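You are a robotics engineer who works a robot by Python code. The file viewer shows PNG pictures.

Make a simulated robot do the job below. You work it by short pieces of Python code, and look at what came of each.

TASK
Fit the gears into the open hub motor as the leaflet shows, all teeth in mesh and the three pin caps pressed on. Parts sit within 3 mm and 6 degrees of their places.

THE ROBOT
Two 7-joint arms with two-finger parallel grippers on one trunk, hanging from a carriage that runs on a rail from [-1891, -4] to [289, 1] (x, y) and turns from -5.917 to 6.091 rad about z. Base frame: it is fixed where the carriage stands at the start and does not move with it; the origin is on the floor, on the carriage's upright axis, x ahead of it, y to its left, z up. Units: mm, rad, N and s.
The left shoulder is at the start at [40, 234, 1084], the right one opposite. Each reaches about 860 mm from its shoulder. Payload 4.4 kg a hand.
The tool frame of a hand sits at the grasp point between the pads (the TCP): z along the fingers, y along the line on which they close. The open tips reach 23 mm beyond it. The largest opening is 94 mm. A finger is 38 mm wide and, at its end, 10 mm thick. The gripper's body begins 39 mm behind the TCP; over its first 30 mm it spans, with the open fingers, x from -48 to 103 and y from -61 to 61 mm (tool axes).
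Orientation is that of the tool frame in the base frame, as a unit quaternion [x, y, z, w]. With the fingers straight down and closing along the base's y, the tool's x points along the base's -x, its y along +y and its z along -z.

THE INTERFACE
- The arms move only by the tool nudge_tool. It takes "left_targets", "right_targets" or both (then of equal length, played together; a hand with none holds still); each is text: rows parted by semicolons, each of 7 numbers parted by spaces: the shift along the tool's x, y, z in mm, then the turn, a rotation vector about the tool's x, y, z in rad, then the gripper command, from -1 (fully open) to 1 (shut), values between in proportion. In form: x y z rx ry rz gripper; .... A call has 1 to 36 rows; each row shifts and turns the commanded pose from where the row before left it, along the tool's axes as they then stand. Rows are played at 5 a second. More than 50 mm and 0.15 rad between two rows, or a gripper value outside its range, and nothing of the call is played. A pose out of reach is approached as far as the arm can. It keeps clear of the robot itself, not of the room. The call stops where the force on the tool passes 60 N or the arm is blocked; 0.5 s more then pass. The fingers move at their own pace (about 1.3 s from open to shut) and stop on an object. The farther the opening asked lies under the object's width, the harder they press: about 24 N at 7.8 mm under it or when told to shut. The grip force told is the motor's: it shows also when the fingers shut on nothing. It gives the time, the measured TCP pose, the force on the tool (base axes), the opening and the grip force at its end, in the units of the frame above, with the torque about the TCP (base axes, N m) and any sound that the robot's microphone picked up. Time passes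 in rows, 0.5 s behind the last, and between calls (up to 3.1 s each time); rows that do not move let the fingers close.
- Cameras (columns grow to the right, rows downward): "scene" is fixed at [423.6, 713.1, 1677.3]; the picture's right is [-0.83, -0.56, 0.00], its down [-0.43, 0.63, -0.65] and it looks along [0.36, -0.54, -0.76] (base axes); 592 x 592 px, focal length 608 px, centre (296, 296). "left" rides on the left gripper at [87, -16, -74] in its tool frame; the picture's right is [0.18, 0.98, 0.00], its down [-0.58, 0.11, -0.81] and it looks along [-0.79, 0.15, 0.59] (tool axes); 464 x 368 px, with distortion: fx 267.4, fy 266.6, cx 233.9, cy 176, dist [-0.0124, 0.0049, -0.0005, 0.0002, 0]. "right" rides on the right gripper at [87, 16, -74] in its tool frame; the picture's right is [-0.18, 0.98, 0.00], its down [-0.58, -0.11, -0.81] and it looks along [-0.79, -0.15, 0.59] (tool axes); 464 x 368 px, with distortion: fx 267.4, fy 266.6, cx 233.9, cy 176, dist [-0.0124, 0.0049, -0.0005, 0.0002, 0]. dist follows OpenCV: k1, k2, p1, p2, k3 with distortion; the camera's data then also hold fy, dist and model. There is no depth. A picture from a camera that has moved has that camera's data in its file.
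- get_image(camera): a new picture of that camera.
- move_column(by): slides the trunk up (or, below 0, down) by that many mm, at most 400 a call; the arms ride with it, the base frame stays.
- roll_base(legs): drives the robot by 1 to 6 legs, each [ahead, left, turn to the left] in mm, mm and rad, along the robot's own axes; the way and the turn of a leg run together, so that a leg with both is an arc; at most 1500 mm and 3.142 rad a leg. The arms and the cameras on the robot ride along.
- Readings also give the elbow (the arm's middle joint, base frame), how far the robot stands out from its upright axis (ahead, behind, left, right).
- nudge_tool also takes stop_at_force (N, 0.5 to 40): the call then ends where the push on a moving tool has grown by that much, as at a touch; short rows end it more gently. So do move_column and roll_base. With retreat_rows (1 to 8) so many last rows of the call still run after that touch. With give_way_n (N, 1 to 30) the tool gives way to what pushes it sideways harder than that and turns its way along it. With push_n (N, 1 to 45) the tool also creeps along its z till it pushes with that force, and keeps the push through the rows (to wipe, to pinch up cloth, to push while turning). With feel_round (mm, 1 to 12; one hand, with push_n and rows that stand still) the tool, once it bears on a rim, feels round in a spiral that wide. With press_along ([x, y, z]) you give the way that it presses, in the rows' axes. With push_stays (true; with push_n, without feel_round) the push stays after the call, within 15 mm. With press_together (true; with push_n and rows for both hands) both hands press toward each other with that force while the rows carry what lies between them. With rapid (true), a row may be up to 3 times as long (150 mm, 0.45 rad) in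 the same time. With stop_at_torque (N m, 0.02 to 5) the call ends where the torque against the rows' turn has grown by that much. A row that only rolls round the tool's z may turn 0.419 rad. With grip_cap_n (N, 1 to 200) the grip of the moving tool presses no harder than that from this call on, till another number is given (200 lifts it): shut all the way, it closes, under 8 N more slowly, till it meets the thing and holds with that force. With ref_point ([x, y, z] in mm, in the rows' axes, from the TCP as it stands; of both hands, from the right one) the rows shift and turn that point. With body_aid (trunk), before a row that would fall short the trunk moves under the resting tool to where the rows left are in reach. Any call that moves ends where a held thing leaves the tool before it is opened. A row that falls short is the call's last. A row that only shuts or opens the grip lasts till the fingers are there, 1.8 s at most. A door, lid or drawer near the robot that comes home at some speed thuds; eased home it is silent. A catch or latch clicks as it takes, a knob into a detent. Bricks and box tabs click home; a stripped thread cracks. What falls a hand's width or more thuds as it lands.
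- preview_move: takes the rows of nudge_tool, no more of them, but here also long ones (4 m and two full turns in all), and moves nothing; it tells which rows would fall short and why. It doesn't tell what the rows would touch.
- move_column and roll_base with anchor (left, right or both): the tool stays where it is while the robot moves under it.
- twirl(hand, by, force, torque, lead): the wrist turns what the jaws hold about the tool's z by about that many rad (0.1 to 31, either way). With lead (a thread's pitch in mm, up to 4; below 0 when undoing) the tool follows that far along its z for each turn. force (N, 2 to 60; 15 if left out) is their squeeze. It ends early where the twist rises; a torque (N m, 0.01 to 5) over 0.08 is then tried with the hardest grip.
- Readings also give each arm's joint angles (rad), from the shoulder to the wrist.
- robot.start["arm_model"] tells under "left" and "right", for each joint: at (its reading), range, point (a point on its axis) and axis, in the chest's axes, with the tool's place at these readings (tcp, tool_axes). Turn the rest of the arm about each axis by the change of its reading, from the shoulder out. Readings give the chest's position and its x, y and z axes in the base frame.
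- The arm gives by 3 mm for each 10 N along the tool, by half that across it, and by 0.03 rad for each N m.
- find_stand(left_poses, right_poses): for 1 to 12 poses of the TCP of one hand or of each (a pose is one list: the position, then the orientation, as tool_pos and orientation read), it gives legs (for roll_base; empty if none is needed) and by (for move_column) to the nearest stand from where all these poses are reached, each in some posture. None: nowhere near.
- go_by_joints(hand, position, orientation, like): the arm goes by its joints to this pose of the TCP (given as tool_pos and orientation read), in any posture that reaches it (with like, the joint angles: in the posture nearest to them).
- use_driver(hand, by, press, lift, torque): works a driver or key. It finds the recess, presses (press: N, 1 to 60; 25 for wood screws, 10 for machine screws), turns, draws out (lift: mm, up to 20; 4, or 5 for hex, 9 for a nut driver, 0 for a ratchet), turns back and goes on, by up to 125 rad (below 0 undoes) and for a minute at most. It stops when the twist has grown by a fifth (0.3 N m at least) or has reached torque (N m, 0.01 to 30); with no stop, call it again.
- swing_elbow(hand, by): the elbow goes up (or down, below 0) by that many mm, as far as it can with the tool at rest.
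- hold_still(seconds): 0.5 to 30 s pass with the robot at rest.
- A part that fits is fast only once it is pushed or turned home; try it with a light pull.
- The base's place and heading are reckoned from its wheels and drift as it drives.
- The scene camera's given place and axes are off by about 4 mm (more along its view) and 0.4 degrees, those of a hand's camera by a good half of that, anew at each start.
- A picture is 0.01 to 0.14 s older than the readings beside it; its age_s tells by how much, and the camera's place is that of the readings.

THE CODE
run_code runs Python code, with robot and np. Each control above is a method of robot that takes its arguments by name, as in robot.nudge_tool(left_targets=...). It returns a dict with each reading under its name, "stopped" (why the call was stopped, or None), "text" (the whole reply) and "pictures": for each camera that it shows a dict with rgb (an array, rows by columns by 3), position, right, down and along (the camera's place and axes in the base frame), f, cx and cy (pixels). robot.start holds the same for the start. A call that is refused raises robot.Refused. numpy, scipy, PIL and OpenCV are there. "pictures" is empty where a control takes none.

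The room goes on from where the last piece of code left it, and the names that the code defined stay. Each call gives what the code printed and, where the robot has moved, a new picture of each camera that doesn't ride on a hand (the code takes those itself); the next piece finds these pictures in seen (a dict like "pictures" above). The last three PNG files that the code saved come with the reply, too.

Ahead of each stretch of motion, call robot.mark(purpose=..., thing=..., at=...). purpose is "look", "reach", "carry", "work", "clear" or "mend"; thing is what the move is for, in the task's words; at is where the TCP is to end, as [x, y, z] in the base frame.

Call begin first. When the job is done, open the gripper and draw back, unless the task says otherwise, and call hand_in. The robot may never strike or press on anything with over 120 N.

Request:
begin()

```text
The code runs in /workdir/runs/start0.
time_s: 0.0
left_tool_pos: [390.2, 291.9, 1085.4]
left_orientation: [0.0, 1.0, 0.0, 0.0]
left_wrist_force: [-0.1, -0.4, 0.6]
left_wrist_torque: [-0.01, -0.01, 0.01]
left_finger_gap: 93.9
left_finger_force: 0.1
left_joint angles: [1.578, 1.056, -1.04, 2.15, 1.888, -2.011, 1.168]
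left_elbow: [247.7, 547.6, 1102.6]
right_tool_pos: [610.4, -112.4, 1177.7]
right_orientation: [0.0, 1.0, 0.001, 0.0]
right_wrist_force: [0.3, 0.2, -0.1]
right_wrist_torque: [0.02, -0.01, 0.01]
right_finger_gap: 93.8
right_finger_force: 0.0
right_joint angles: [1.869, 0.279, -1.306, 1.051, -1.482, 2.011, -2.311]
right_elbow: [390.5, -308.4, 1201.8]
trunk travel left (down, up): [-221.0, 549.0]
robot x, y, heading: [-0.9, -1.1, -0.001]
stands out: [666.0, 94.0, 625.0, 389.0]
chest position: [-1.2, 0.0, 1083.8]
chest axes: [[1.0, 0.0, 0.0], [0.0, 1.0, 0.0], [0.0, 0.0, 1.0]]
at 0 s; pictures: scene
```

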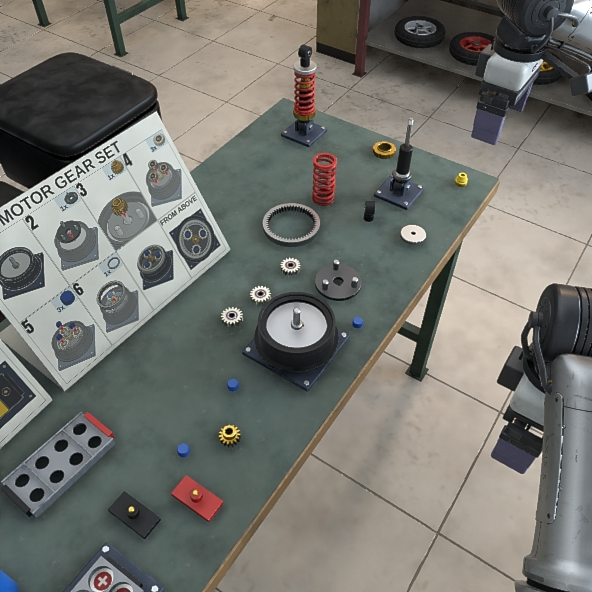

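```python
from PIL import Image
import cv2, json
print(robot.start.keys())
sc = robot.start['pictures']['scene']
print({k:v for k,v in sc.items() if k!='rgb'})
def save(rgb,name,box=None,s=1):
    im=Image.fromarray(np.asarray(rgb).astype(np.uint8))
    if box: im=im.crop(box)
    if s!=1: im=im.resize((int(im.width*s),int(im.height*s)),Image.LANCZOS)
    im.save(name)
save(sc['rgb'],'leaf.png',(0,100,240,400),4)
L=robot.get_image(camera='left'); R=robot.get_image(camera='right')
print(L.keys()); print(L['text'])
save(L['pictures']['left']['rgb'],'l.png',s=2); save(R['pictures']['right']['rgb'],'r.png',s=2)
print(robot.start['arm_model'])
```

```text
dict_keys(['stopped', 'text', 'time_s', 'left_tool_pos', 'left_orientation', 'left_wrist_force', 'left_wrist_torque', 'left_finger_gap', 'left_finger_force', 'left_joint angles', 'left_elbow', 'right_tool_pos', 'right_orientation', 'right_wrist_force', 'right_wrist_torque', 'right_finger_gap', 'right_finger_force', 'right_joint angles', 'right_elbow', 'trunk travel left (down, up)', 'robot x, y, heading', 'stands out', 'chest position', 'chest axes', 'pictures', 'arm_model'])
{'position': array([ 423.6,  713.1, 1677.3]), 'right': array([-0.8265, -0.5629,  0.    ]), 'down': array([-0.4288,  0.6297, -0.6478]), 'along': array([ 0.3646, -0.5354, -0.7618]), 'f': 608.3, 'cx': 296.0, 'cy': 296.0, 'age_s': 0.031}
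dict_keys(['stopped', 'text', 'taken', 'pictures'])
taken
{'left': {'at': [1.57743, 1.0554, -1.04091, 2.15025, 1.88775, -2.0101, 1.1671], 'range': [[-1.15192, 2.96706], [-0.40143, 2.56563], [-2.56563, 2.56563], [0.03491, 2.51327], [-2.86234, 2.86234], [-2.00713, 2.00713], [-3.00197, 3.00197]], 'point': [[40.0, 161.4, 0.0], [40.0, 234.4, 0.0], [95.4, 332.1, 0.4], [248.0, 546.9, 17.2], [310.7, 475.7, 70.3], [389.4, 291.5, 164.4], [389.4, 291.5, 109.4]], 'axis': [[0.0, -1.0, 0.0], [-0.0066, 0.0, 1.0], [-0.4929, -0.8701, -0.0033], [0.4454, -0.2491, -0.86], [-0.3555, 0.8323, -0.4253], [-0.9196, -0.3929, -0.0001], [-0.0001, -0.0001, 1.0]], 'slides': [False, False, False, False, False, False, False], 'tcp': [389.4, 291.5, 2.4], 'tool_axes': [[-1.0, -0.0001, -0.0001], [-0.0001, 1.0, 0.0001], [0.0001, 0.0001, -1.0]]}, 'right': {'at': [1.86855, 0.27925, -1.30568, 1.05016, -1.48144, 2.00992, -2.31169], 'range': [[-1.15192, 2.96706], [-0.40143, 2.56563], [-2.56563, 2.56563], [0.03491, 2.51327], [-2.86234, 2.86234], [-2.00713, 2.00713], [-3.00197, 3.00197]], 'point': [[40.0, -161.4, 0.0], [40.0, -234.3, 0.0], [143.2, -265.3, 31.7], [389.7, -308.6, 115.9], [475.5, -261.0, 162.8], [610.8, -113.2, 256.9], [610.8, -113.2, 201.9]], 'axis': [[0.0, -1.0, 0.0], [0.2934, 0.0, -0.956], [0.9189, -0.2757, 0.2821], [-0.3522, -0.2519, 0.9014], [0.611, 0.6676, 0.4254], [-0.7375, 0.6753, -0.0005], [0.0005, -0.0002, -1.0]], 'slides': [False, False, False, False, False, False, False], 'tcp': [610.8, -113.2, 94.9], 'tool_axes': [[-1.0, 0.0006, -0.0005], [0.0006, 1.0, -0.0002], [0.0005, -0.0002, -1.0]]}}
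at 0 s; pictures: leaf.png, l.png, r.png
```

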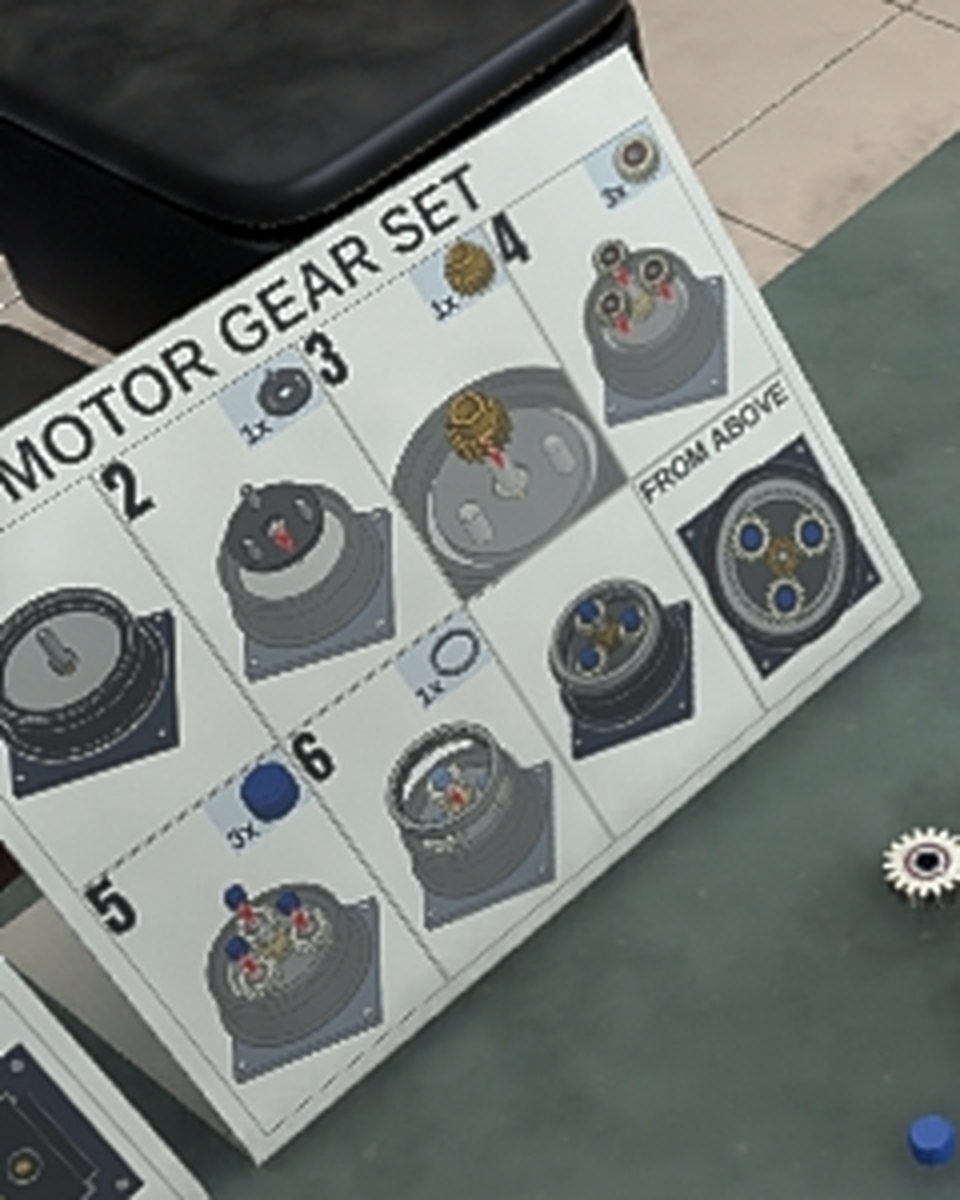

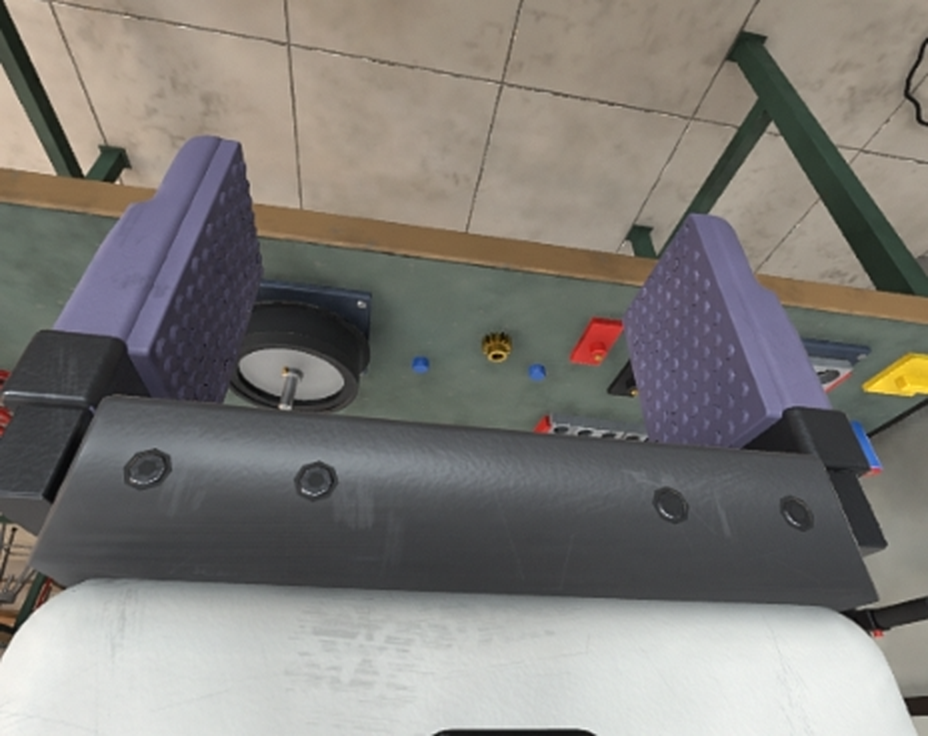

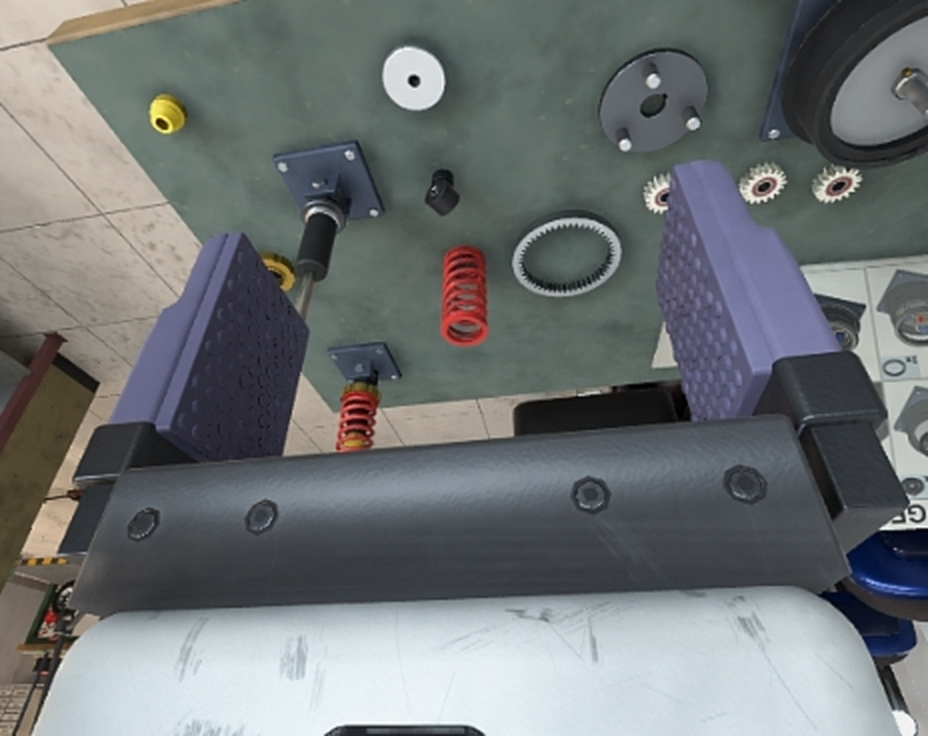

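```python
save(sc['rgb'],'a.png',(200,190,380,470),5)
save(R['pictures']['right']['rgb'],'b.png',(240,0,464,160),5)
save(sc['rgb'],'c.png',(40,130,200,280),7)
print({k:v for k,v in R['pictures']['right'].items() if k!='rgb'})
print({k:v for k,v in L['pictures']['left'].items() if k!='rgb'})
```

```text
{'position': array([ 522.5,  -96.4, 1253.3]), 'right': array([ 0.1836,  0.983 , -0.0029]), 'down': array([ 0.5815, -0.1063,  0.8065]), 'along': array([ 0.7925, -0.1497, -0.5912]), 'f': 267.4, 'cx': 233.9, 'cy': 176.0, 'fy': 266.6, 'dist': array([-0.0124,  0.0049, -0.0005,  0.0002,  0.    ]), 'model': 'radial', 'age_s': 0.028}
{'position': array([ 303.7,  274.9, 1160.8]), 'right': array([-0.1855,  0.9827, -0.0016]), 'down': array([0.5806, 0.1108, 0.8067]), 'along': array([ 0.7928,  0.1486, -0.591 ]), 'f': 267.4, 'cx': 233.9, 'cy': 176.0, 'fy': 266.6, 'dist': array([-0.0124,  0.0049, -0.0005,  0.0002,  0.    ]), 'model': 'radial', 'age_s': 0.035}
at 0 s; pictures: a.png, b.png, c.png
```

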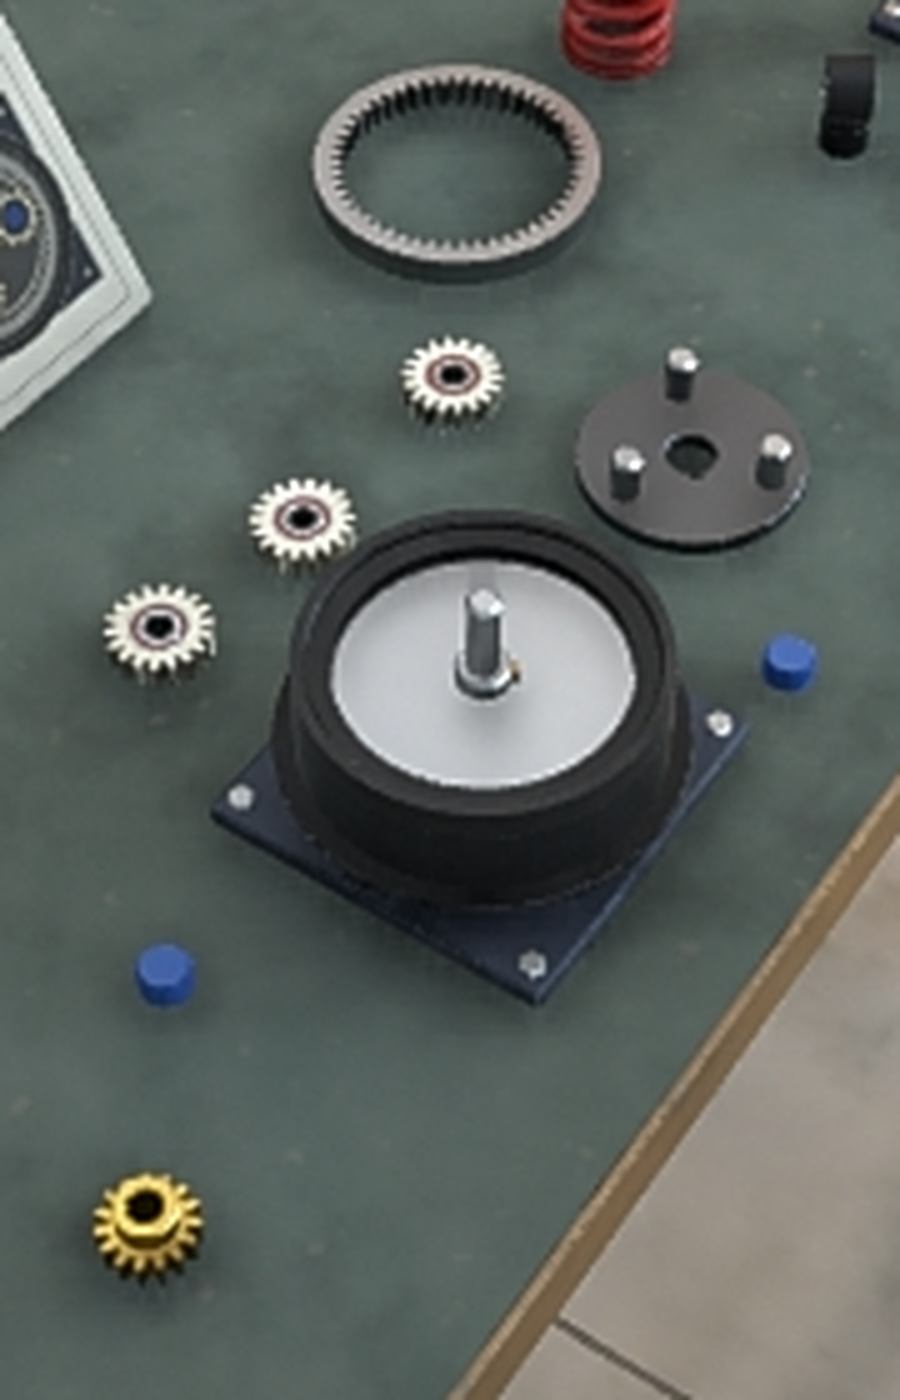

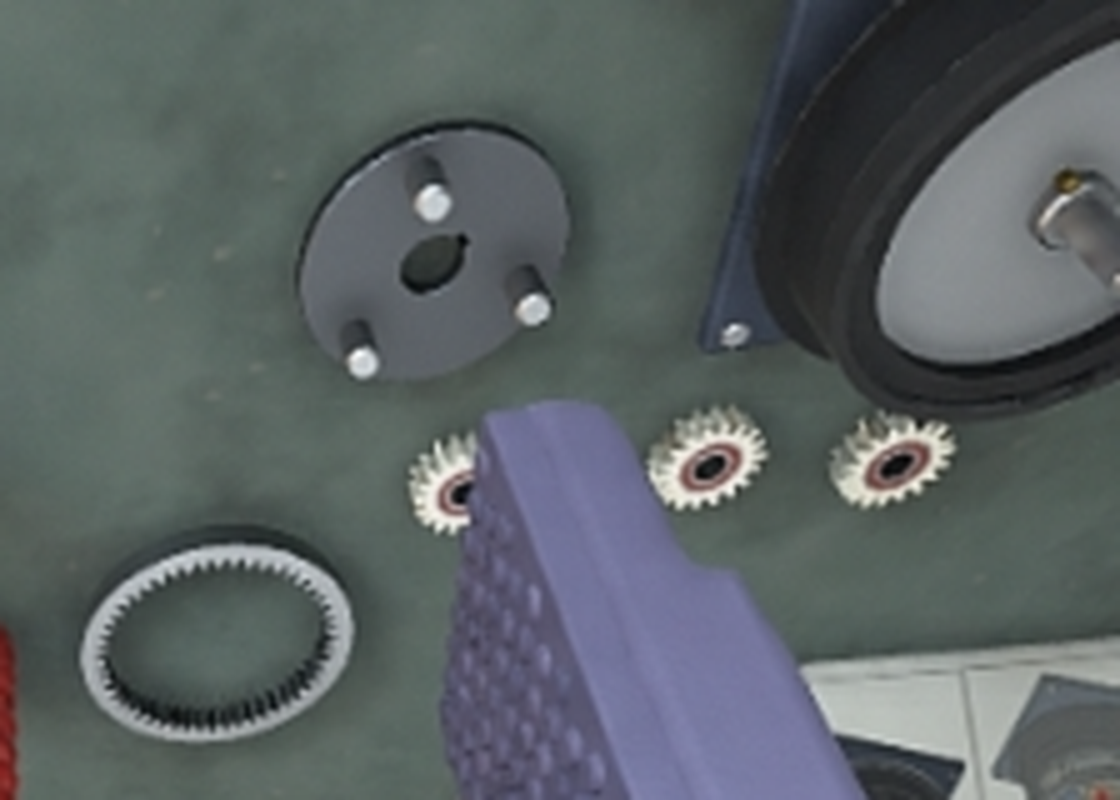

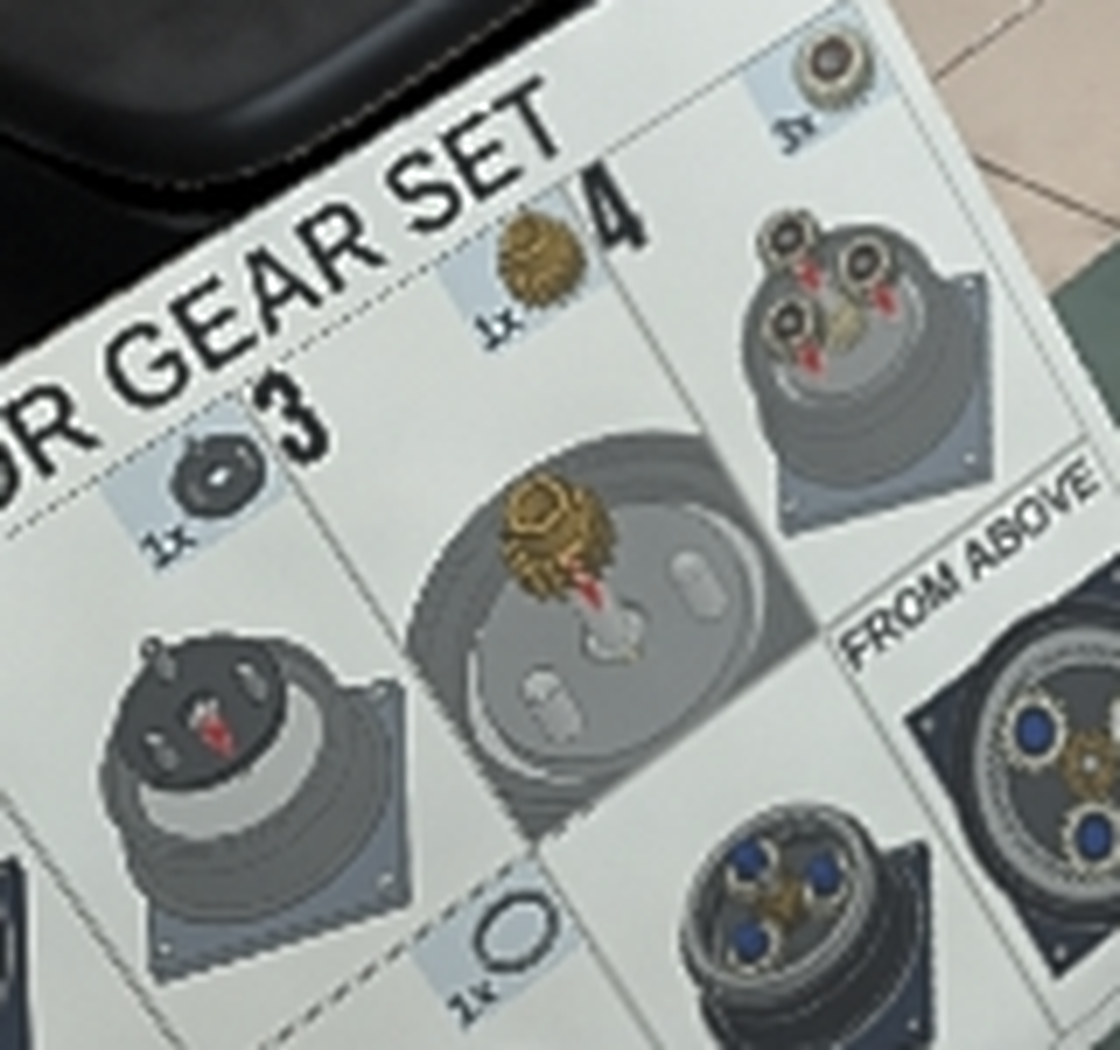

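```python
from scipy.spatial.transform import Rotation as Rot
from scipy.optimize import least_squares
np.set_printoptions(precision=2,suppress=True,linewidth=150)
def Kof(c): return np.array([[c['f'],0,c['cx']],[0,c.get('fy',c['f']),c['cy']],[0,0,1.]])
def Rof(c):
    M=np.stack([c['right'],c['down'],c['along']],1).astype(float)
    u,s,vt=np.linalg.svd(M); return u@vt
def ray(c,uv):
    p=cv2.undistortPoints(np.array(uv,float).reshape(-1,1,2),Kof(c),np.array(c.get('dist',np.zeros(5)),float)).reshape(-1,2)
    d=np.c_[p,np.ones(len(p))]@Rof(c).T
    d/=np.linalg.norm(d,axis=1)[:,None]
    return d[0] if np.ndim(uv)==1 else d
def proj(c,P):
    P=np.array(P,float); q=(P.reshape(-1,3)-c['position'])@Rof(c)
    uv,_=cv2.projectPoints(q,np.zeros(3),np.zeros(3),Kof(c),np.array(c.get('dist',np.zeros(5)),float))
    uv=uv.reshape(-1,2); return uv[0] if P.ndim==1 else uv
def onz(c,uv,z):
    d=ray(c,uv); o=np.array(c['position'])
    t=(z-o[2])/d[...,2]
    return o+d*np.array(t)[...,None]
def tri(obs):
    A=np.zeros((3,3));b=np.zeros(3)
    for c,uv in obs:
        d=ray(c,uv);M=np.eye(3)-np.outer(d,d);A+=M;b+=M@c['position']
    P=np.linalg.solve(A,b)
    return P,[proj(c,P)-np.array(uv) for c,uv in obs]
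cR0=R['pictures']['right']; cL0=L['pictures']['left']
a=lambda x,y:(200+x/5,190+y/5); b=lambda x,y:(240+x/5,y/5); l=lambda x,y:(x/2,y/2)
for n,p,q in [('ring',a(457,163),b(218,643)),('p1',a(453,375),b(463,495)),('p2',a(302,518),b(709,466)),('p3',a(159,627),b(896,464)),('carr',a(690,456),b(433,264)),('pinA',a(683,360),b(362,360)),('pinB',a(628,459),b(533,308)),('pinC',a(776,447),b(433,201)),('bolt',a(720,722),b(735,333)),('key',a(515,668),b(1068,182)),('washer',(413,233),(207,40))]:
    print(n,*tri([(sc,p),(cR0,q)]))
for n,p,q in [('sun',a(145,1206),l(497,354)),('cap2',a(165,965),l(421,366)),('cap3',(183.5,449),l(537,374)),('shaft',a(485,602),l(286,406)),('bolt',a(532,964),l(361,304))]:
    print(n,*tri([(sc,p),(cL0,q)]))
save(cL0['rgb'],'b.png',(100,130,300,220),6)
```

```text
ring [965.14 -64.39 802.45] [array([-0.13, -0.28]), array([ 0.05, -0.29])]
p1 [897.95  37.09 802.9 ] [array([-0.45, -0.74]), array([ 0.15, -0.86])]
p2 [901.32 131.91 804.  ] [array([-0.2, -0.3]), array([ 0.08, -0.35])]
p3 [912.81 204.51 805.03] [array([-0.2, -0.3]), array([ 0.09, -0.35])]
carr [799.08  17.49 797.36] [array([-0.13, -0.16]), array([ 0.03, -0.24])]
pinA [820.08  -9.15 816.1 ] [array([-0.21, -0.29]), array([ 0.05, -0.41])]
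pinB [809.16  48.04 817.8 ] [array([-0.19, -0.24]), array([ 0.06, -0.36])]
pinC [765.71  10.73 816.72] [array([0.03, 0.03]), array([-0.01,  0.05])]
bolt [761.82 114.54 832.21] [array([-15.91, -24.14]), array([ 11.92, -35.88])]
key [770.31 182.27 858.77] [array([0.19, 0.22]), array([-0.12,  0.39])]
washer [ 739.98 -185.06  796.77] [array([0.17, 0.19]), array([0.03, 0.35])]
sun [767.51 394.83 813.14] [array([-0. , -0.1]), array([ 0.06, -0.04])]
cap2 [822.09 316.39 802.24] [array([ 0.02, -0.2 ]), array([ 0.12, -0.08])]
cap3 [811.1  454.77 803.32] [array([-0.01, -0.31]), array([ 0.15, -0.12])]
shaft [780.28 185.39 894.41] [array([ 0.35, -1.19]), array([ 0.95, -0.57])]
bolt [720.73 245.37 803.32] [array([ 0.1 , -1.18]), array([ 0.81, -0.56])]
at 0 s; pictures: b.png
```

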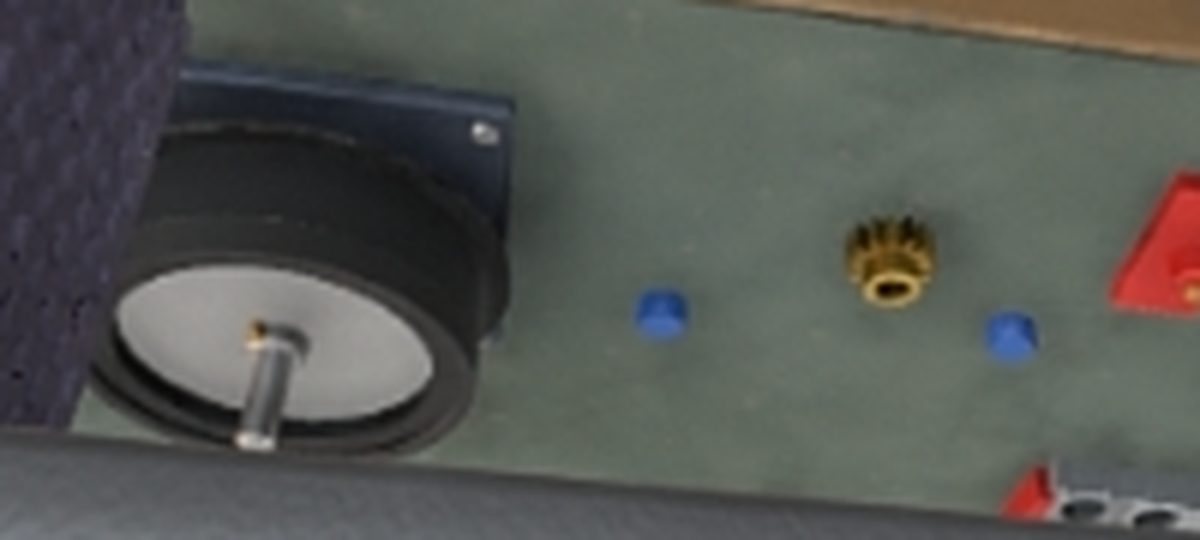

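```python
def topview(c,cx,cy,z,half,s=8,grid=10,interp=cv2.INTER_CUBIC):
    # image: up = +x, left = +y
    n=int(2*half*s)
    jj,ii=np.meshgrid(np.arange(n)+.5,np.arange(n)+.5)
    P=np.stack([cx+half-ii/s,cy+half-jj/s,np.full_like(ii,z)],-1).reshape(-1,3)
    uv=fproj(c,P).reshape(n,n,2).astype(np.float32)-0.5
    im=cv2.remap(np.asarray(c['rgb']).astype(np.uint8),uv[...,0],uv[...,1],interp)
    if grid:
        for k in np.arange(-(half//grid)*grid,half+1,grid):
            for m in np.arange(-(half//grid)*grid,half+1,grid):
                cv2.drawMarker(im,(int((half-k)*s),int((half-m)*s)),(255,0,255) if (k or m) else (0,255,0),cv2.MARKER_CROSS,7 if (k or m) else 15,1)
    return im
def fproj(c,P):
    q=(np.asarray(P,float)-c['position'])@Rof(c)
    x=q[...,0]/q[...,2];y=q[...,1]/q[...,2]
    k1,k2,p1,p2,k3=c.get('dist',np.zeros(5)); r2=x*x+y*y
    k=1+k1*r2+k2*r2*r2+k3*r2**3
    xd=x*k+2*p1*x*y+p2*(r2+2*x*x); yd=y*k+p1*(r2+2*y*y)+2*p2*x*y
    return np.stack([c['f']*xd+c['cx'],c.get('fy',c['f'])*yd+c['cy']],-1)
save(np.hstack([topview(sc,799,17,797,50,6),topview(cR0,799,17,797,50,6)]),'a.png')
save(np.hstack([topview(sc,965,-64,803,75,4),topview(cR0,965,-64,803,75,4)]),'b.png')
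save(np.hstack([topview(sc,780,186,857,80,3),topview(cR0,780,186,857,80,3),topview(cL0,780,186,857,80,3)]),'c.png')
```

```text
at 0 s; pictures: a.png, b.png, c.png
```

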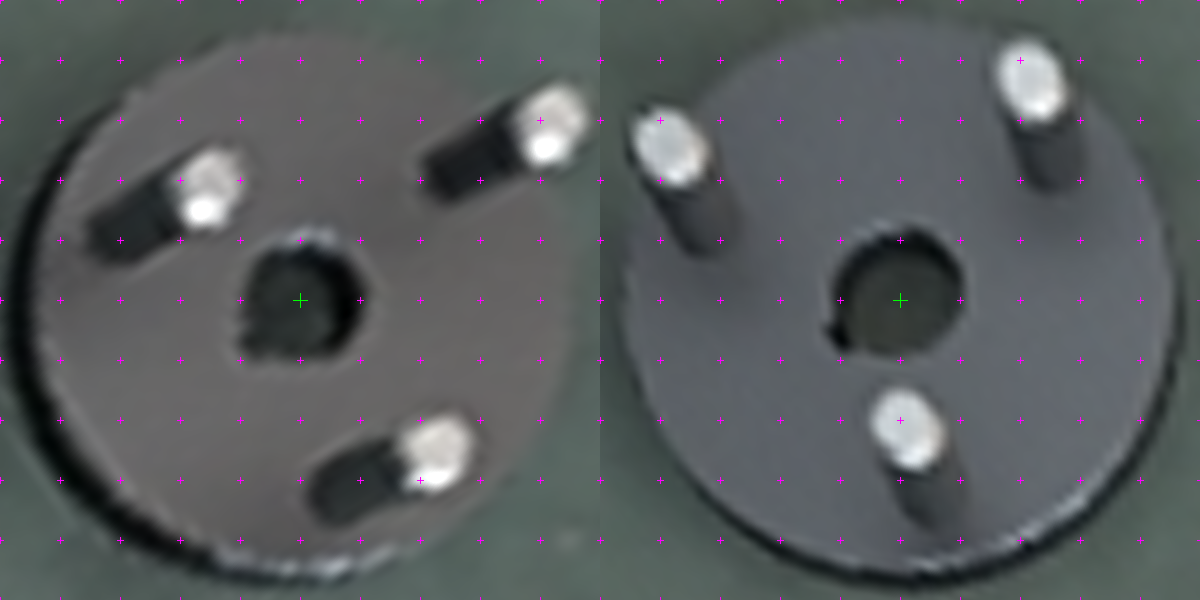

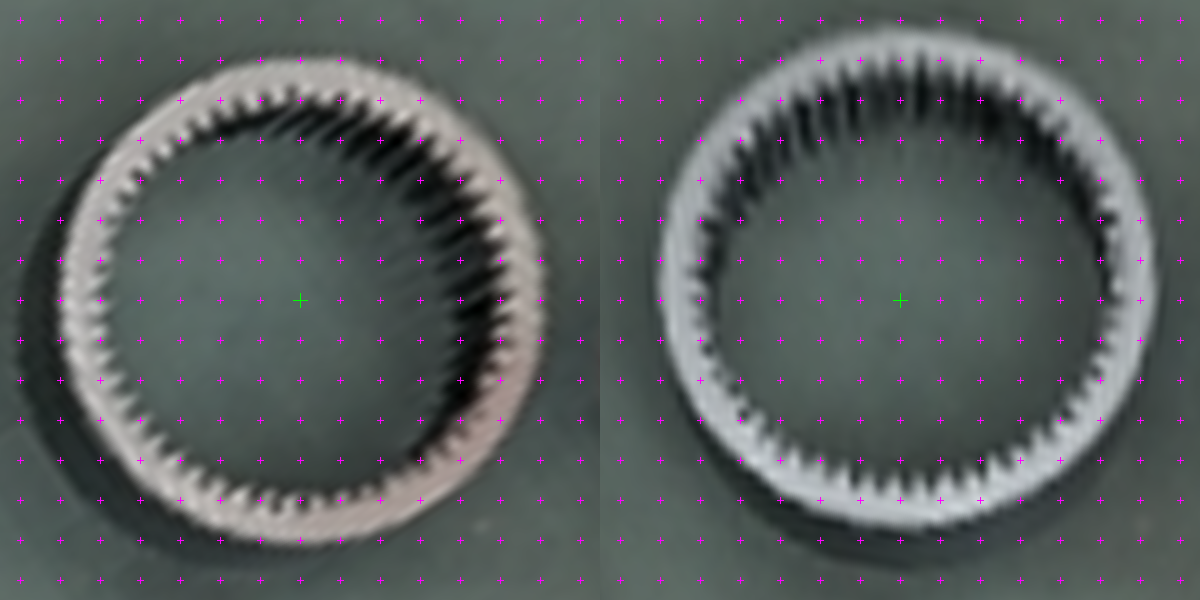

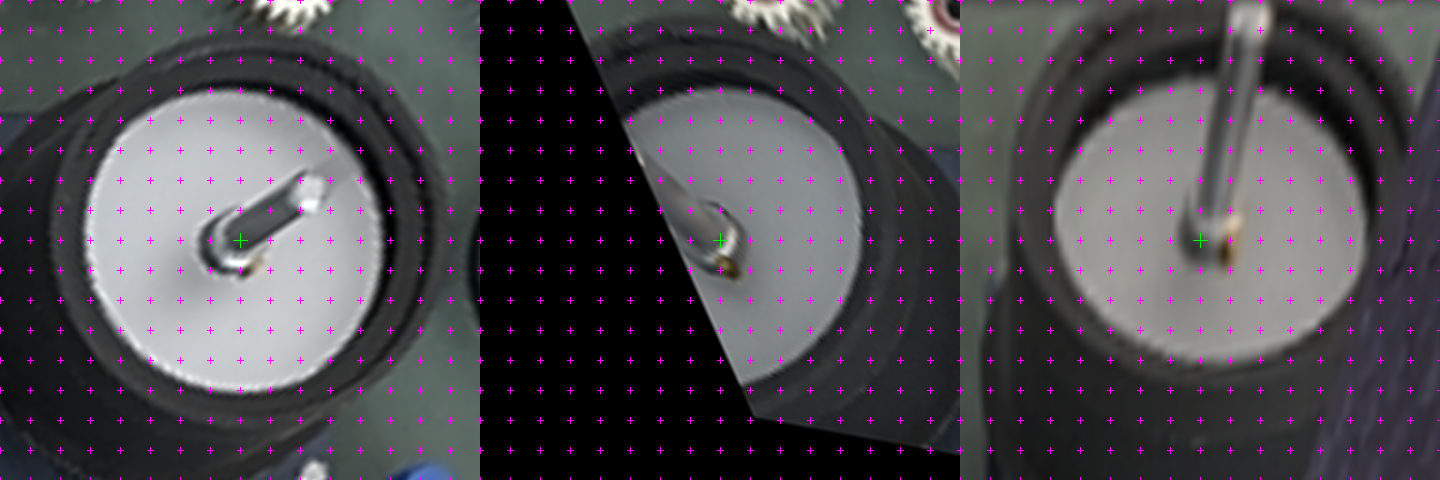

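```python
R0=Rot.from_quat([0,1,0,0])
def ori(yaw): return Rot.from_euler('z',yaw,degrees=True)*R0
def pose(p,yaw): return list(map(float,p))+list(map(float,ori(yaw).as_quat()))
print('cap1',onz(sc,a(789,655),803))
for n,base_,top in [('strut',(399,190),(410,120)),('shock',(304,132),(305,46)),('spring',(324,197),(325,160))]:
    P=onz(sc,base_,797); zs=np.arange(797,1200.); e=np.linalg.norm(proj(sc,np.c_[np.full_like(zs,P[0]),np.full_like(zs,P[1]),zs])-top,axis=1)
    print(n,P,zs[e.argmin()],e.min())
print('leaflet foot',onz(sc,(230,250),792),onz(sc,(65,391),792))
print('table edge',onz(sc,(497,180),792),onz(sc,(205,588),792))
ps=[pose((787,29,822),-50),pose((765,180,930),25),pose((767,395,826),0),pose((898,37,818),0),pose((913,204,818),0),pose((811,455,817),0),pose((970,-9,820),-5),pose((970,-9,920),-5),pose((777,153,930),85),pose((777,153,930),-95)]
print(robot.find_stand(left_poses=ps)['text'])
```

```text
cap1 [715.28  84.67 803.  ]
strut [ 829.74 -291.33  797.  ] 977.0 0.5893120437384239
shock [1127.28 -355.2   797.  ] 1018.0 0.18361228343398298
spring [ 955.18 -177.13  797.  ] 897.0 0.6955903658270014
leaflet foot [1028.1    64.86  792.  ] [1050.95  484.    792.  ]
table edge [ 663.95 -454.02  792.  ] [656.68 590.18 792.  ]
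legs: [[285.6, 0.6, 0.0], [0.0, 0.0, -0.524]]
by: 0.0
at 0 s; pictures: scene
```

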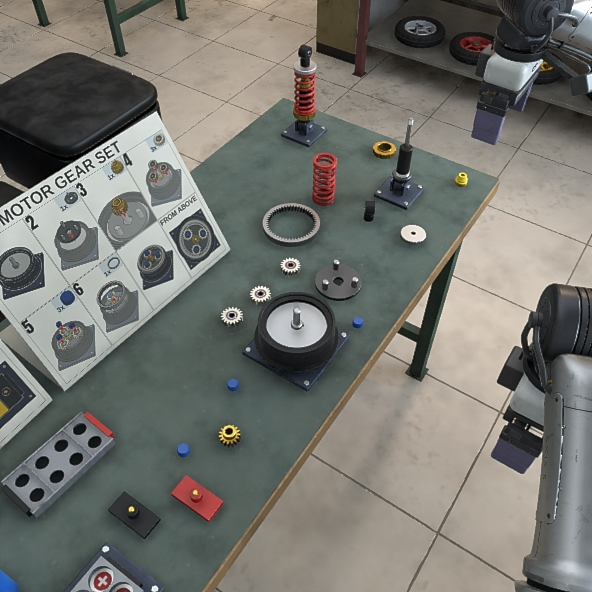

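```python
robot.mark(purpose='reach',thing='planet carrier',at=[739,164,1085])
r=robot.roll_base(legs=[[280,0,0],[0,0,-0.3]])
print(r['text'])
views=[]
def snap(tag,rd,cam='left'):
    c=robot.get_image(camera=cam)['pictures'][cam]
    c['tag']=tag; c['tp']=np.array(rd[cam+'_tool_pos']); c['tq']=np.array(rd[cam+'_orientation']); c['q']=np.array(rd[cam+'_joint angles']); c['chest']=np.array(rd['chest position']); c['axes']=np.array(rd['chest axes'])
    views.append(c); return c
c1=snap('stand',r); save(c1['rgb'],'a.png',s=2.5)
```

```text
time_s: 3.3
left_tool_pos: [735.1, 162.2, 1086.5]
left_orientation: [0.15, 0.989, 0.0, 0.0]
left_wrist_force: [0.2, 0.5, 0.2]
left_wrist_torque: [-0.02, -0.01, 0.02]
left_finger_gap: 93.9
left_finger_force: 0.0
left_joint angles: [1.578, 1.056, -1.04, 2.15, 1.888, -2.011, 1.168]
left_elbow: [674.5, 448.5, 1097.9]
right_tool_pos: [826.5, -288.6, 1179.1]
right_orientation: [0.15, 0.989, 0.0, 0.001]
right_wrist_force: [-0.4, 0.4, -0.2]
right_wrist_torque: [-0.01, 0.02, -0.01]
right_finger_gap: 93.8
right_finger_force: 0.1
right_joint angles: [1.869, 0.279, -1.306, 1.051, -1.482, 2.011, -2.311]
right_elbow: [555.9, -410.5, 1199.2]
trunk travel left (down, up): [-221.0, 549.0]
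robot x, y, heading: [276.1, 2.9, -0.299]
stands out: [666.0, 94.0, 625.0, 389.0]
chest position: [275.7, -0.3, 1084.2]
chest axes: [[0.9549, -0.2971, 0.0001], [0.2971, 0.9549, -0.0002], [-0.0001, 0.0003, 1.0]]
at 3 s; pictures: scene, a.png
```

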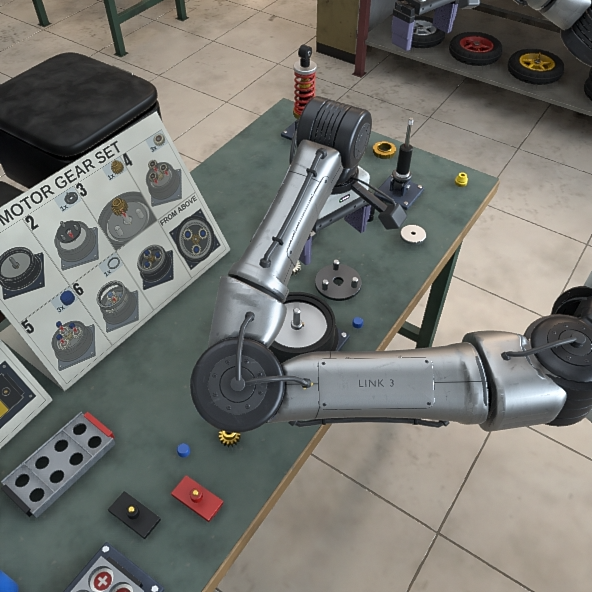

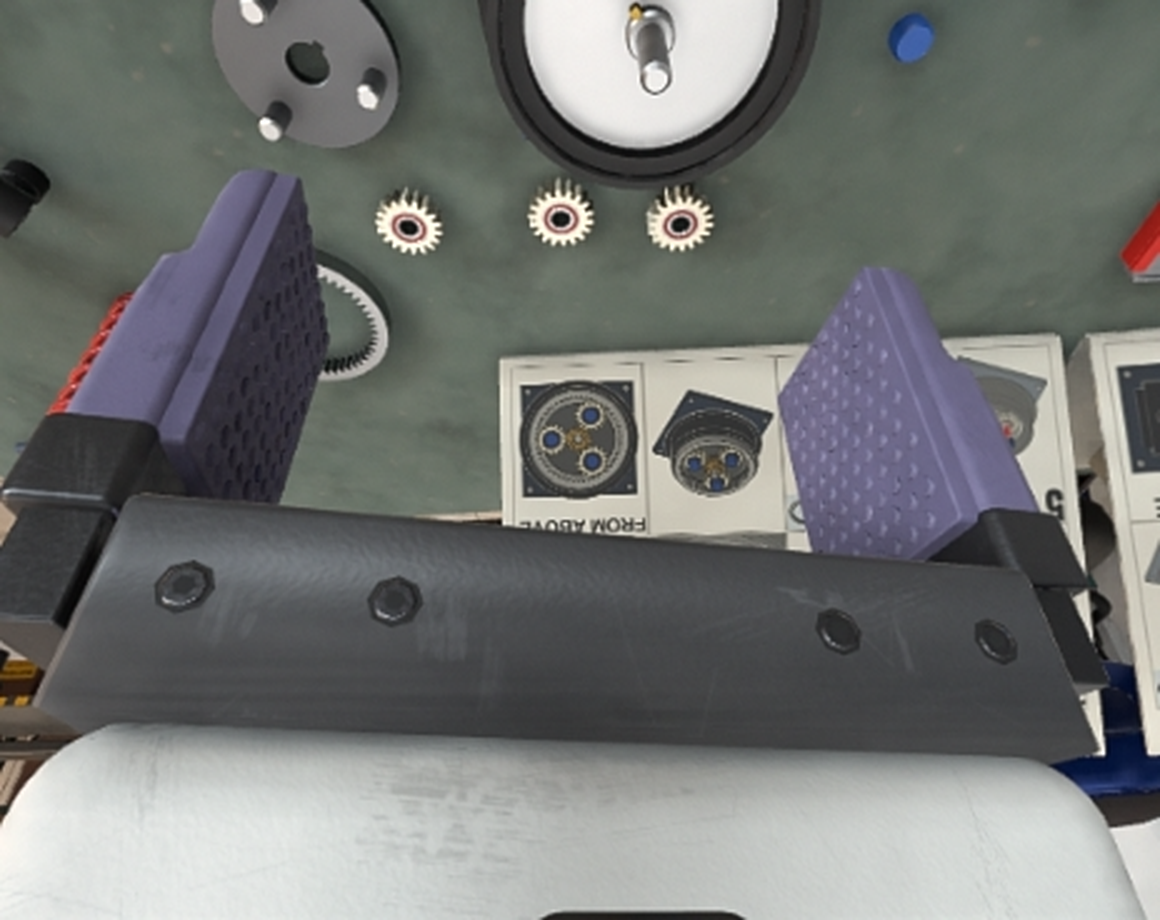

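```python
def snap(tag,rd,cam='left',n=4):
    cs=[robot.get_image(camera=cam)['pictures'][cam] for _ in range(n)]
    c=dict(cs[-1]); c['rgb']=np.mean([np.asarray(x['rgb'],float) for x in cs],0)
    c['tag']=tag; c['tp']=np.array(rd[cam+'_tool_pos']); c['tq']=np.array(rd[cam+'_orientation']); c['q']=np.array(rd[cam+'_joint angles']); c['chest']=np.array(rd['chest position']); c['axes']=np.array(rd['chest axes'])
    c['spread']=np.ptp([x['position'] for x in cs],axis=0)
    views.append(c); return c
c1=snap('stand',r); print(c1['position'],c1['spread'],views[0]['position'])
m=lambda x,y:(x/2.5,y/2.5)
for n,p,q,u in [('p1',a(453,375),b(463,495),m(409,227)),('p2',a(302,518),b(709,466),m(561,219)),('p3',a(159,627),b(896,464),m(680,224)),('carr',a(690,456),b(433,264),m(307,64)),('pinA',a(683,360),b(362,360),m(272,128)),('pinB',a(628,459),b(533,308),m(369,96)),('pinC',a(776,447),b(433,201),m(254,10)),('key',a(515,668),b(1068,182),m(636,12))]:
    print(n,*tri([(sc,p),(cR0,q),(c1,u)]))
print(tri([(sc,a(485,602)),(cL0,l(286,406)),(c1,m(656,78))]))
save(np.hstack([topview(c1,898,37,804,25,8,0),topview(c1,901,132,804,25,8,0),topview(c1,913,204,804,25,8,0)]),'a.png')
save(c1['rgb'],'b.png',(180,0,340,90),7)
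save(c1['rgb'][::-1,::-1],'c.png',(464-320,368-215,464-195,368-135),9)
```

```text
[ 648.3  172.8 1161.6] [0. 0. 0.] [ 648.3  172.8 1161.6]
p1 [896.26  35.44 803.6 ] [array([ 0.73, -1.13]), array([-0.53, -1.2 ]), array([2.24, 1.  ])]
p2 [900.72 130.67 803.81] [array([ 0.46, -0.51]), array([-0.54, -0.57]), array([1.34, 0.61])]
p3 [912.5  203.72 804.51] [array([ 0.22, -0.33]), array([-0.39, -0.57]), array([0.81, 0.6 ])]
carr [796.22  15.5  799.98] [array([ 1.74, -1.07]), array([-0.69, -0.79]), array([4.2 , 1.86])]
pinA [817.5  -10.51 818.25] [array([ 1.34, -0.93]), array([-0.46, -0.88]), array([3.3 , 1.53])]
pinB [807.15  46.58 818.9 ] [array([ 1.14, -0.66]), array([-0.49, -0.94]), array([2.71, 1.8 ])]
pinC [762.92   9.36 819.23] [array([ 1.76, -0.68]), array([-0.41, -0.71]), array([4.02, 2.56])]
key [768.95 181.47 858.59] [array([1.12, 0.34]), array([-0.35, -0.5 ]), array([1.23, 2.74])]
(array([778.17, 185.98, 895.22]), [array([ 1.2 , -0.71]), array([ 1.09, -0.72]), array([0.19, 2.09])])
at 3 s; pictures: a.png, b.png, c.png
```

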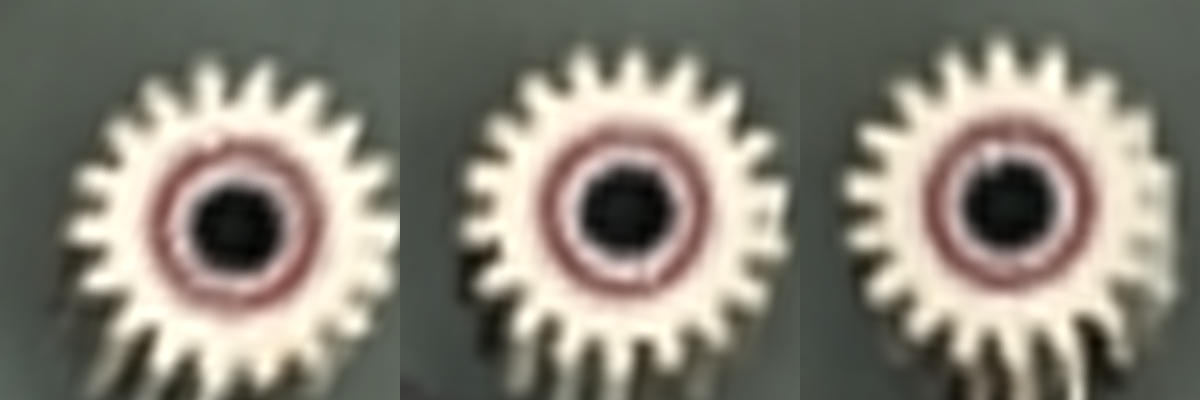

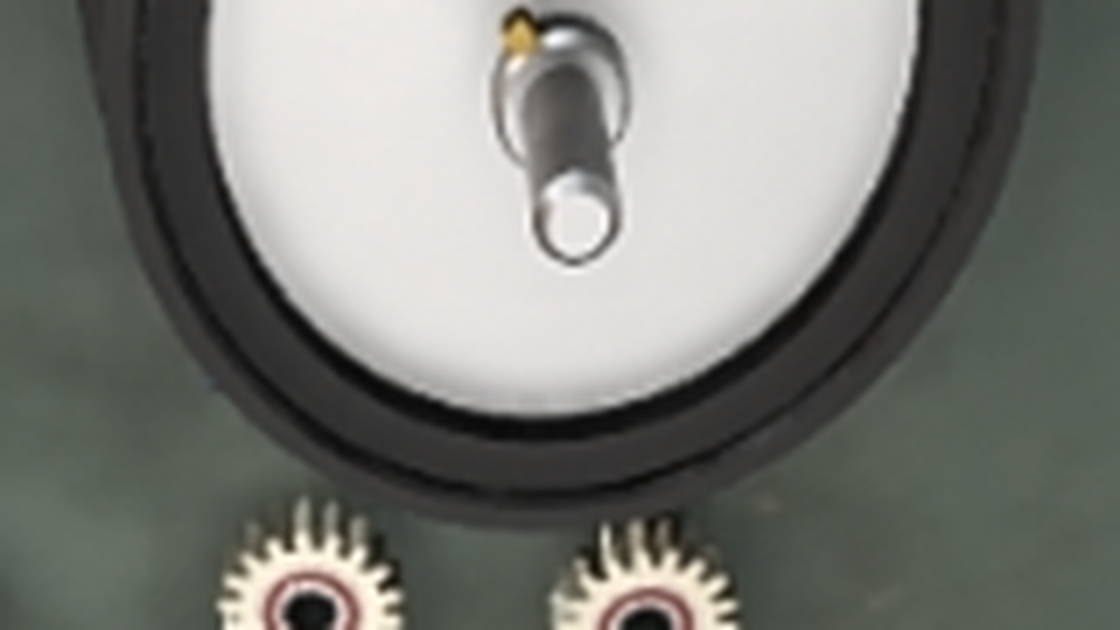

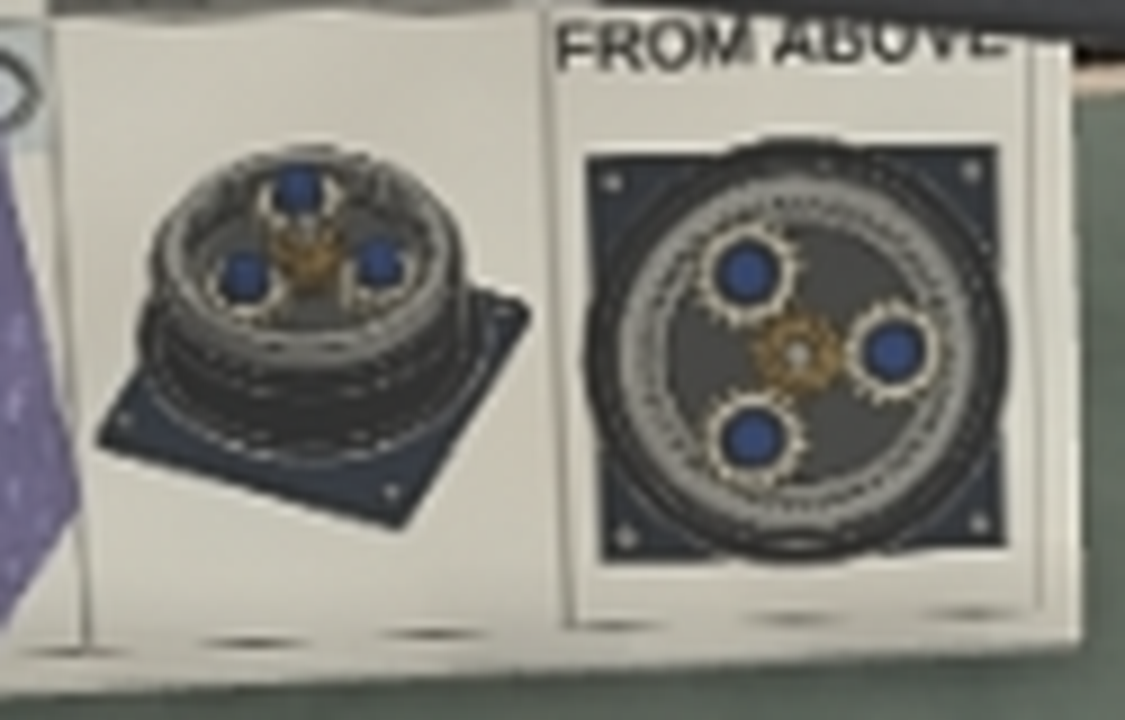

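```python
from scipy.spatial.transform import Slerp
from scipy.interpolate import interp1d
def gcmd(gap): return float(np.clip(1-2*gap/94.,-1,1))
S=dict(p=np.array(r['left_tool_pos'],float),R=Rot.from_quat(r['left_orientation']),g=-1.0,last=r)
def yawof(Rm):
    y=Rm.apply([0,1,0]); return np.degrees(np.arctan2(-y[0],y[1]))
def rows_from(poses,p=None,Rm=None):
    p=S['p'] if p is None else p; Rm=S['R'] if Rm is None else Rm
    out=[]
    for P,Q,g in poses:
        d=Rm.inv().apply(np.array(P)-p); w=(Rm.inv()*Q).as_rotvec()
        out.append('%.3f %.3f %.3f %.5f %.5f %.5f %.4f'%(*d,*w,g)); p=np.array(P,float); Rm=Q
    return '; '.join(out)
def round_path(pts,rad):
    pts=[np.array(x,float) for x in pts]; out=[pts[0]]
    for i in range(1,len(pts)-1):
        A,B,C=pts[i-1:i+2]; l1=np.linalg.norm(A-B); l2=np.linalg.norm(C-B)
        u=B+(A-B)/l1*min(rad,l1*.5); v=B+(C-B)/l2*min(rad,l2*.5)
        for t in np.linspace(0,1,12): out.append((1-t)**2*u+2*t*(1-t)*B+t*t*v)
    out.append(pts[-1]); return np.array(out)
def plan(pts,Q=None,gap=None,v=42,w=0.13,rad=40,turn=(0,1),gat=0.0,nmin=2):
    Q=S['R'] if Q is None else (ori(Q) if np.isscalar(Q) else Q)
    path=round_path([S['p']]+list(pts),rad)
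    s=np.r_[0,np.cumsum(np.linalg.norm(np.diff(path,axis=0),axis=1)+1e-9)]; f=interp1d(s/s[-1],path,axis=0)
    sl=Slerp([0,1],Rot.concatenate([S['R'],Q])); g=S['g'] if gap is None else gcmd(gap)
    for n in range(nmin,37):
        t=(np.arange(n)+.5); vel=np.minimum(1,np.minimum(t,n-t)/2.0); u=np.clip(np.cumsum(vel)/vel.sum(),0,1)
        P=f(u); k=np.clip((u-turn[0])/(turn[1]-turn[0]),0,1); Qs=sl(k)
        ang=(S['R'].inv()*Q).magnitude()
        if np.max(np.diff(np.r_[0,u]))*s[-1]<=v and np.max(np.diff(np.r_[0,k]))*ang<=w: break
    return [(P[i],Qs[i],g if u[i]>=gat else S['g']) for i in range(n)]
log=[]
def play(poses,**kw):
    rd=robot.nudge_tool(left_targets=rows_from(poses),**kw)
    S['p'],S['R'],S['g']=np.array(poses[-1][0],float),poses[-1][1],poses[-1][2]; S['last']=rd
    mp=np.array(rd['left_tool_pos']); mR=Rot.from_quat(rd['left_orientation'])
    log.append((S['p'].copy(),S['R'],rd))
    print('t',rd['time_s'],'stopped',rd['stopped'],'| pos',mp,'err',mp-S['p'],'yaw %.2f'%yawof(mR),'roterr',np.degrees((mR*S['R'].inv()).as_rotvec()),'| F',rd['left_wrist_force'],'T',rd['left_wrist_torque'],'gap',rd['left_finger_gap'],rd['left_finger_force'])
    known=('time_s','left_tool','left_ori','left_wrist_force:','left_wrist_torque:','left_finger','right_','trunk travel','robot x','stands','chest')
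    for ln in rd['text'].split('\n'):
        if not ln.startswith(known): print('   ',ln)
    return rd
def look(tag,n=4):
    c=snap(tag,S['last'],n=n); c['cp']=S['p'].copy(); c['cR']=S['R']; c['gap']=S['last']['left_finger_gap']; return c
c1['cp']=S['p'].copy(); c1['cR']=S['R']
pB=onz(c1,m(369,96),817); pC=onz(c1,m(254,10),817); pA=onz(c1,m(272,128),817); print(pA,pB,pC)
mid=(pB+pC)/2; yw=np.degrees(np.arctan2(*(pB-pC)[[1,0]]))-90; print(mid,yw)
tgt=[mid[0]+1,mid[1]+1,885]
pl=plan([tgt],yw,gap=84)
print(robot.preview_move(left_targets=rows_from(pl))['text'])
robot.mark(purpose='reach',thing='planet carrier',at=tgt)
play(pl); c2=look('over carrier'); save(c2['rgb'],'a.png',s=2.5)
```

```text
[815.56 -14.53 817.  ] [805.38  43.28 817.  ] [760.53   5.   817.  ]
[782.96  24.14 817.  ] -49.51816358163274
every row is in reach
t 5.2 stopped None | pos [783.4  24.8 885.4] err [-0.56 -0.34  0.4 ] yaw -49.54 roterr [ 0.14  0.31 -0.02] | F [0.0, 0.6, -0.4] T [0.01, -0.04, -0.04] gap 84.0 0.1
    left_joint angles: [1.4, 0.75, -1.459, 1.962, 1.456, -1.616, 0.641]
    left_elbow: [732.3, 347.5, 1039.9]
    left joints allow a turn about the tool's z of: [3.665, -2.269]
at 5 s; pictures: scene, a.png
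```

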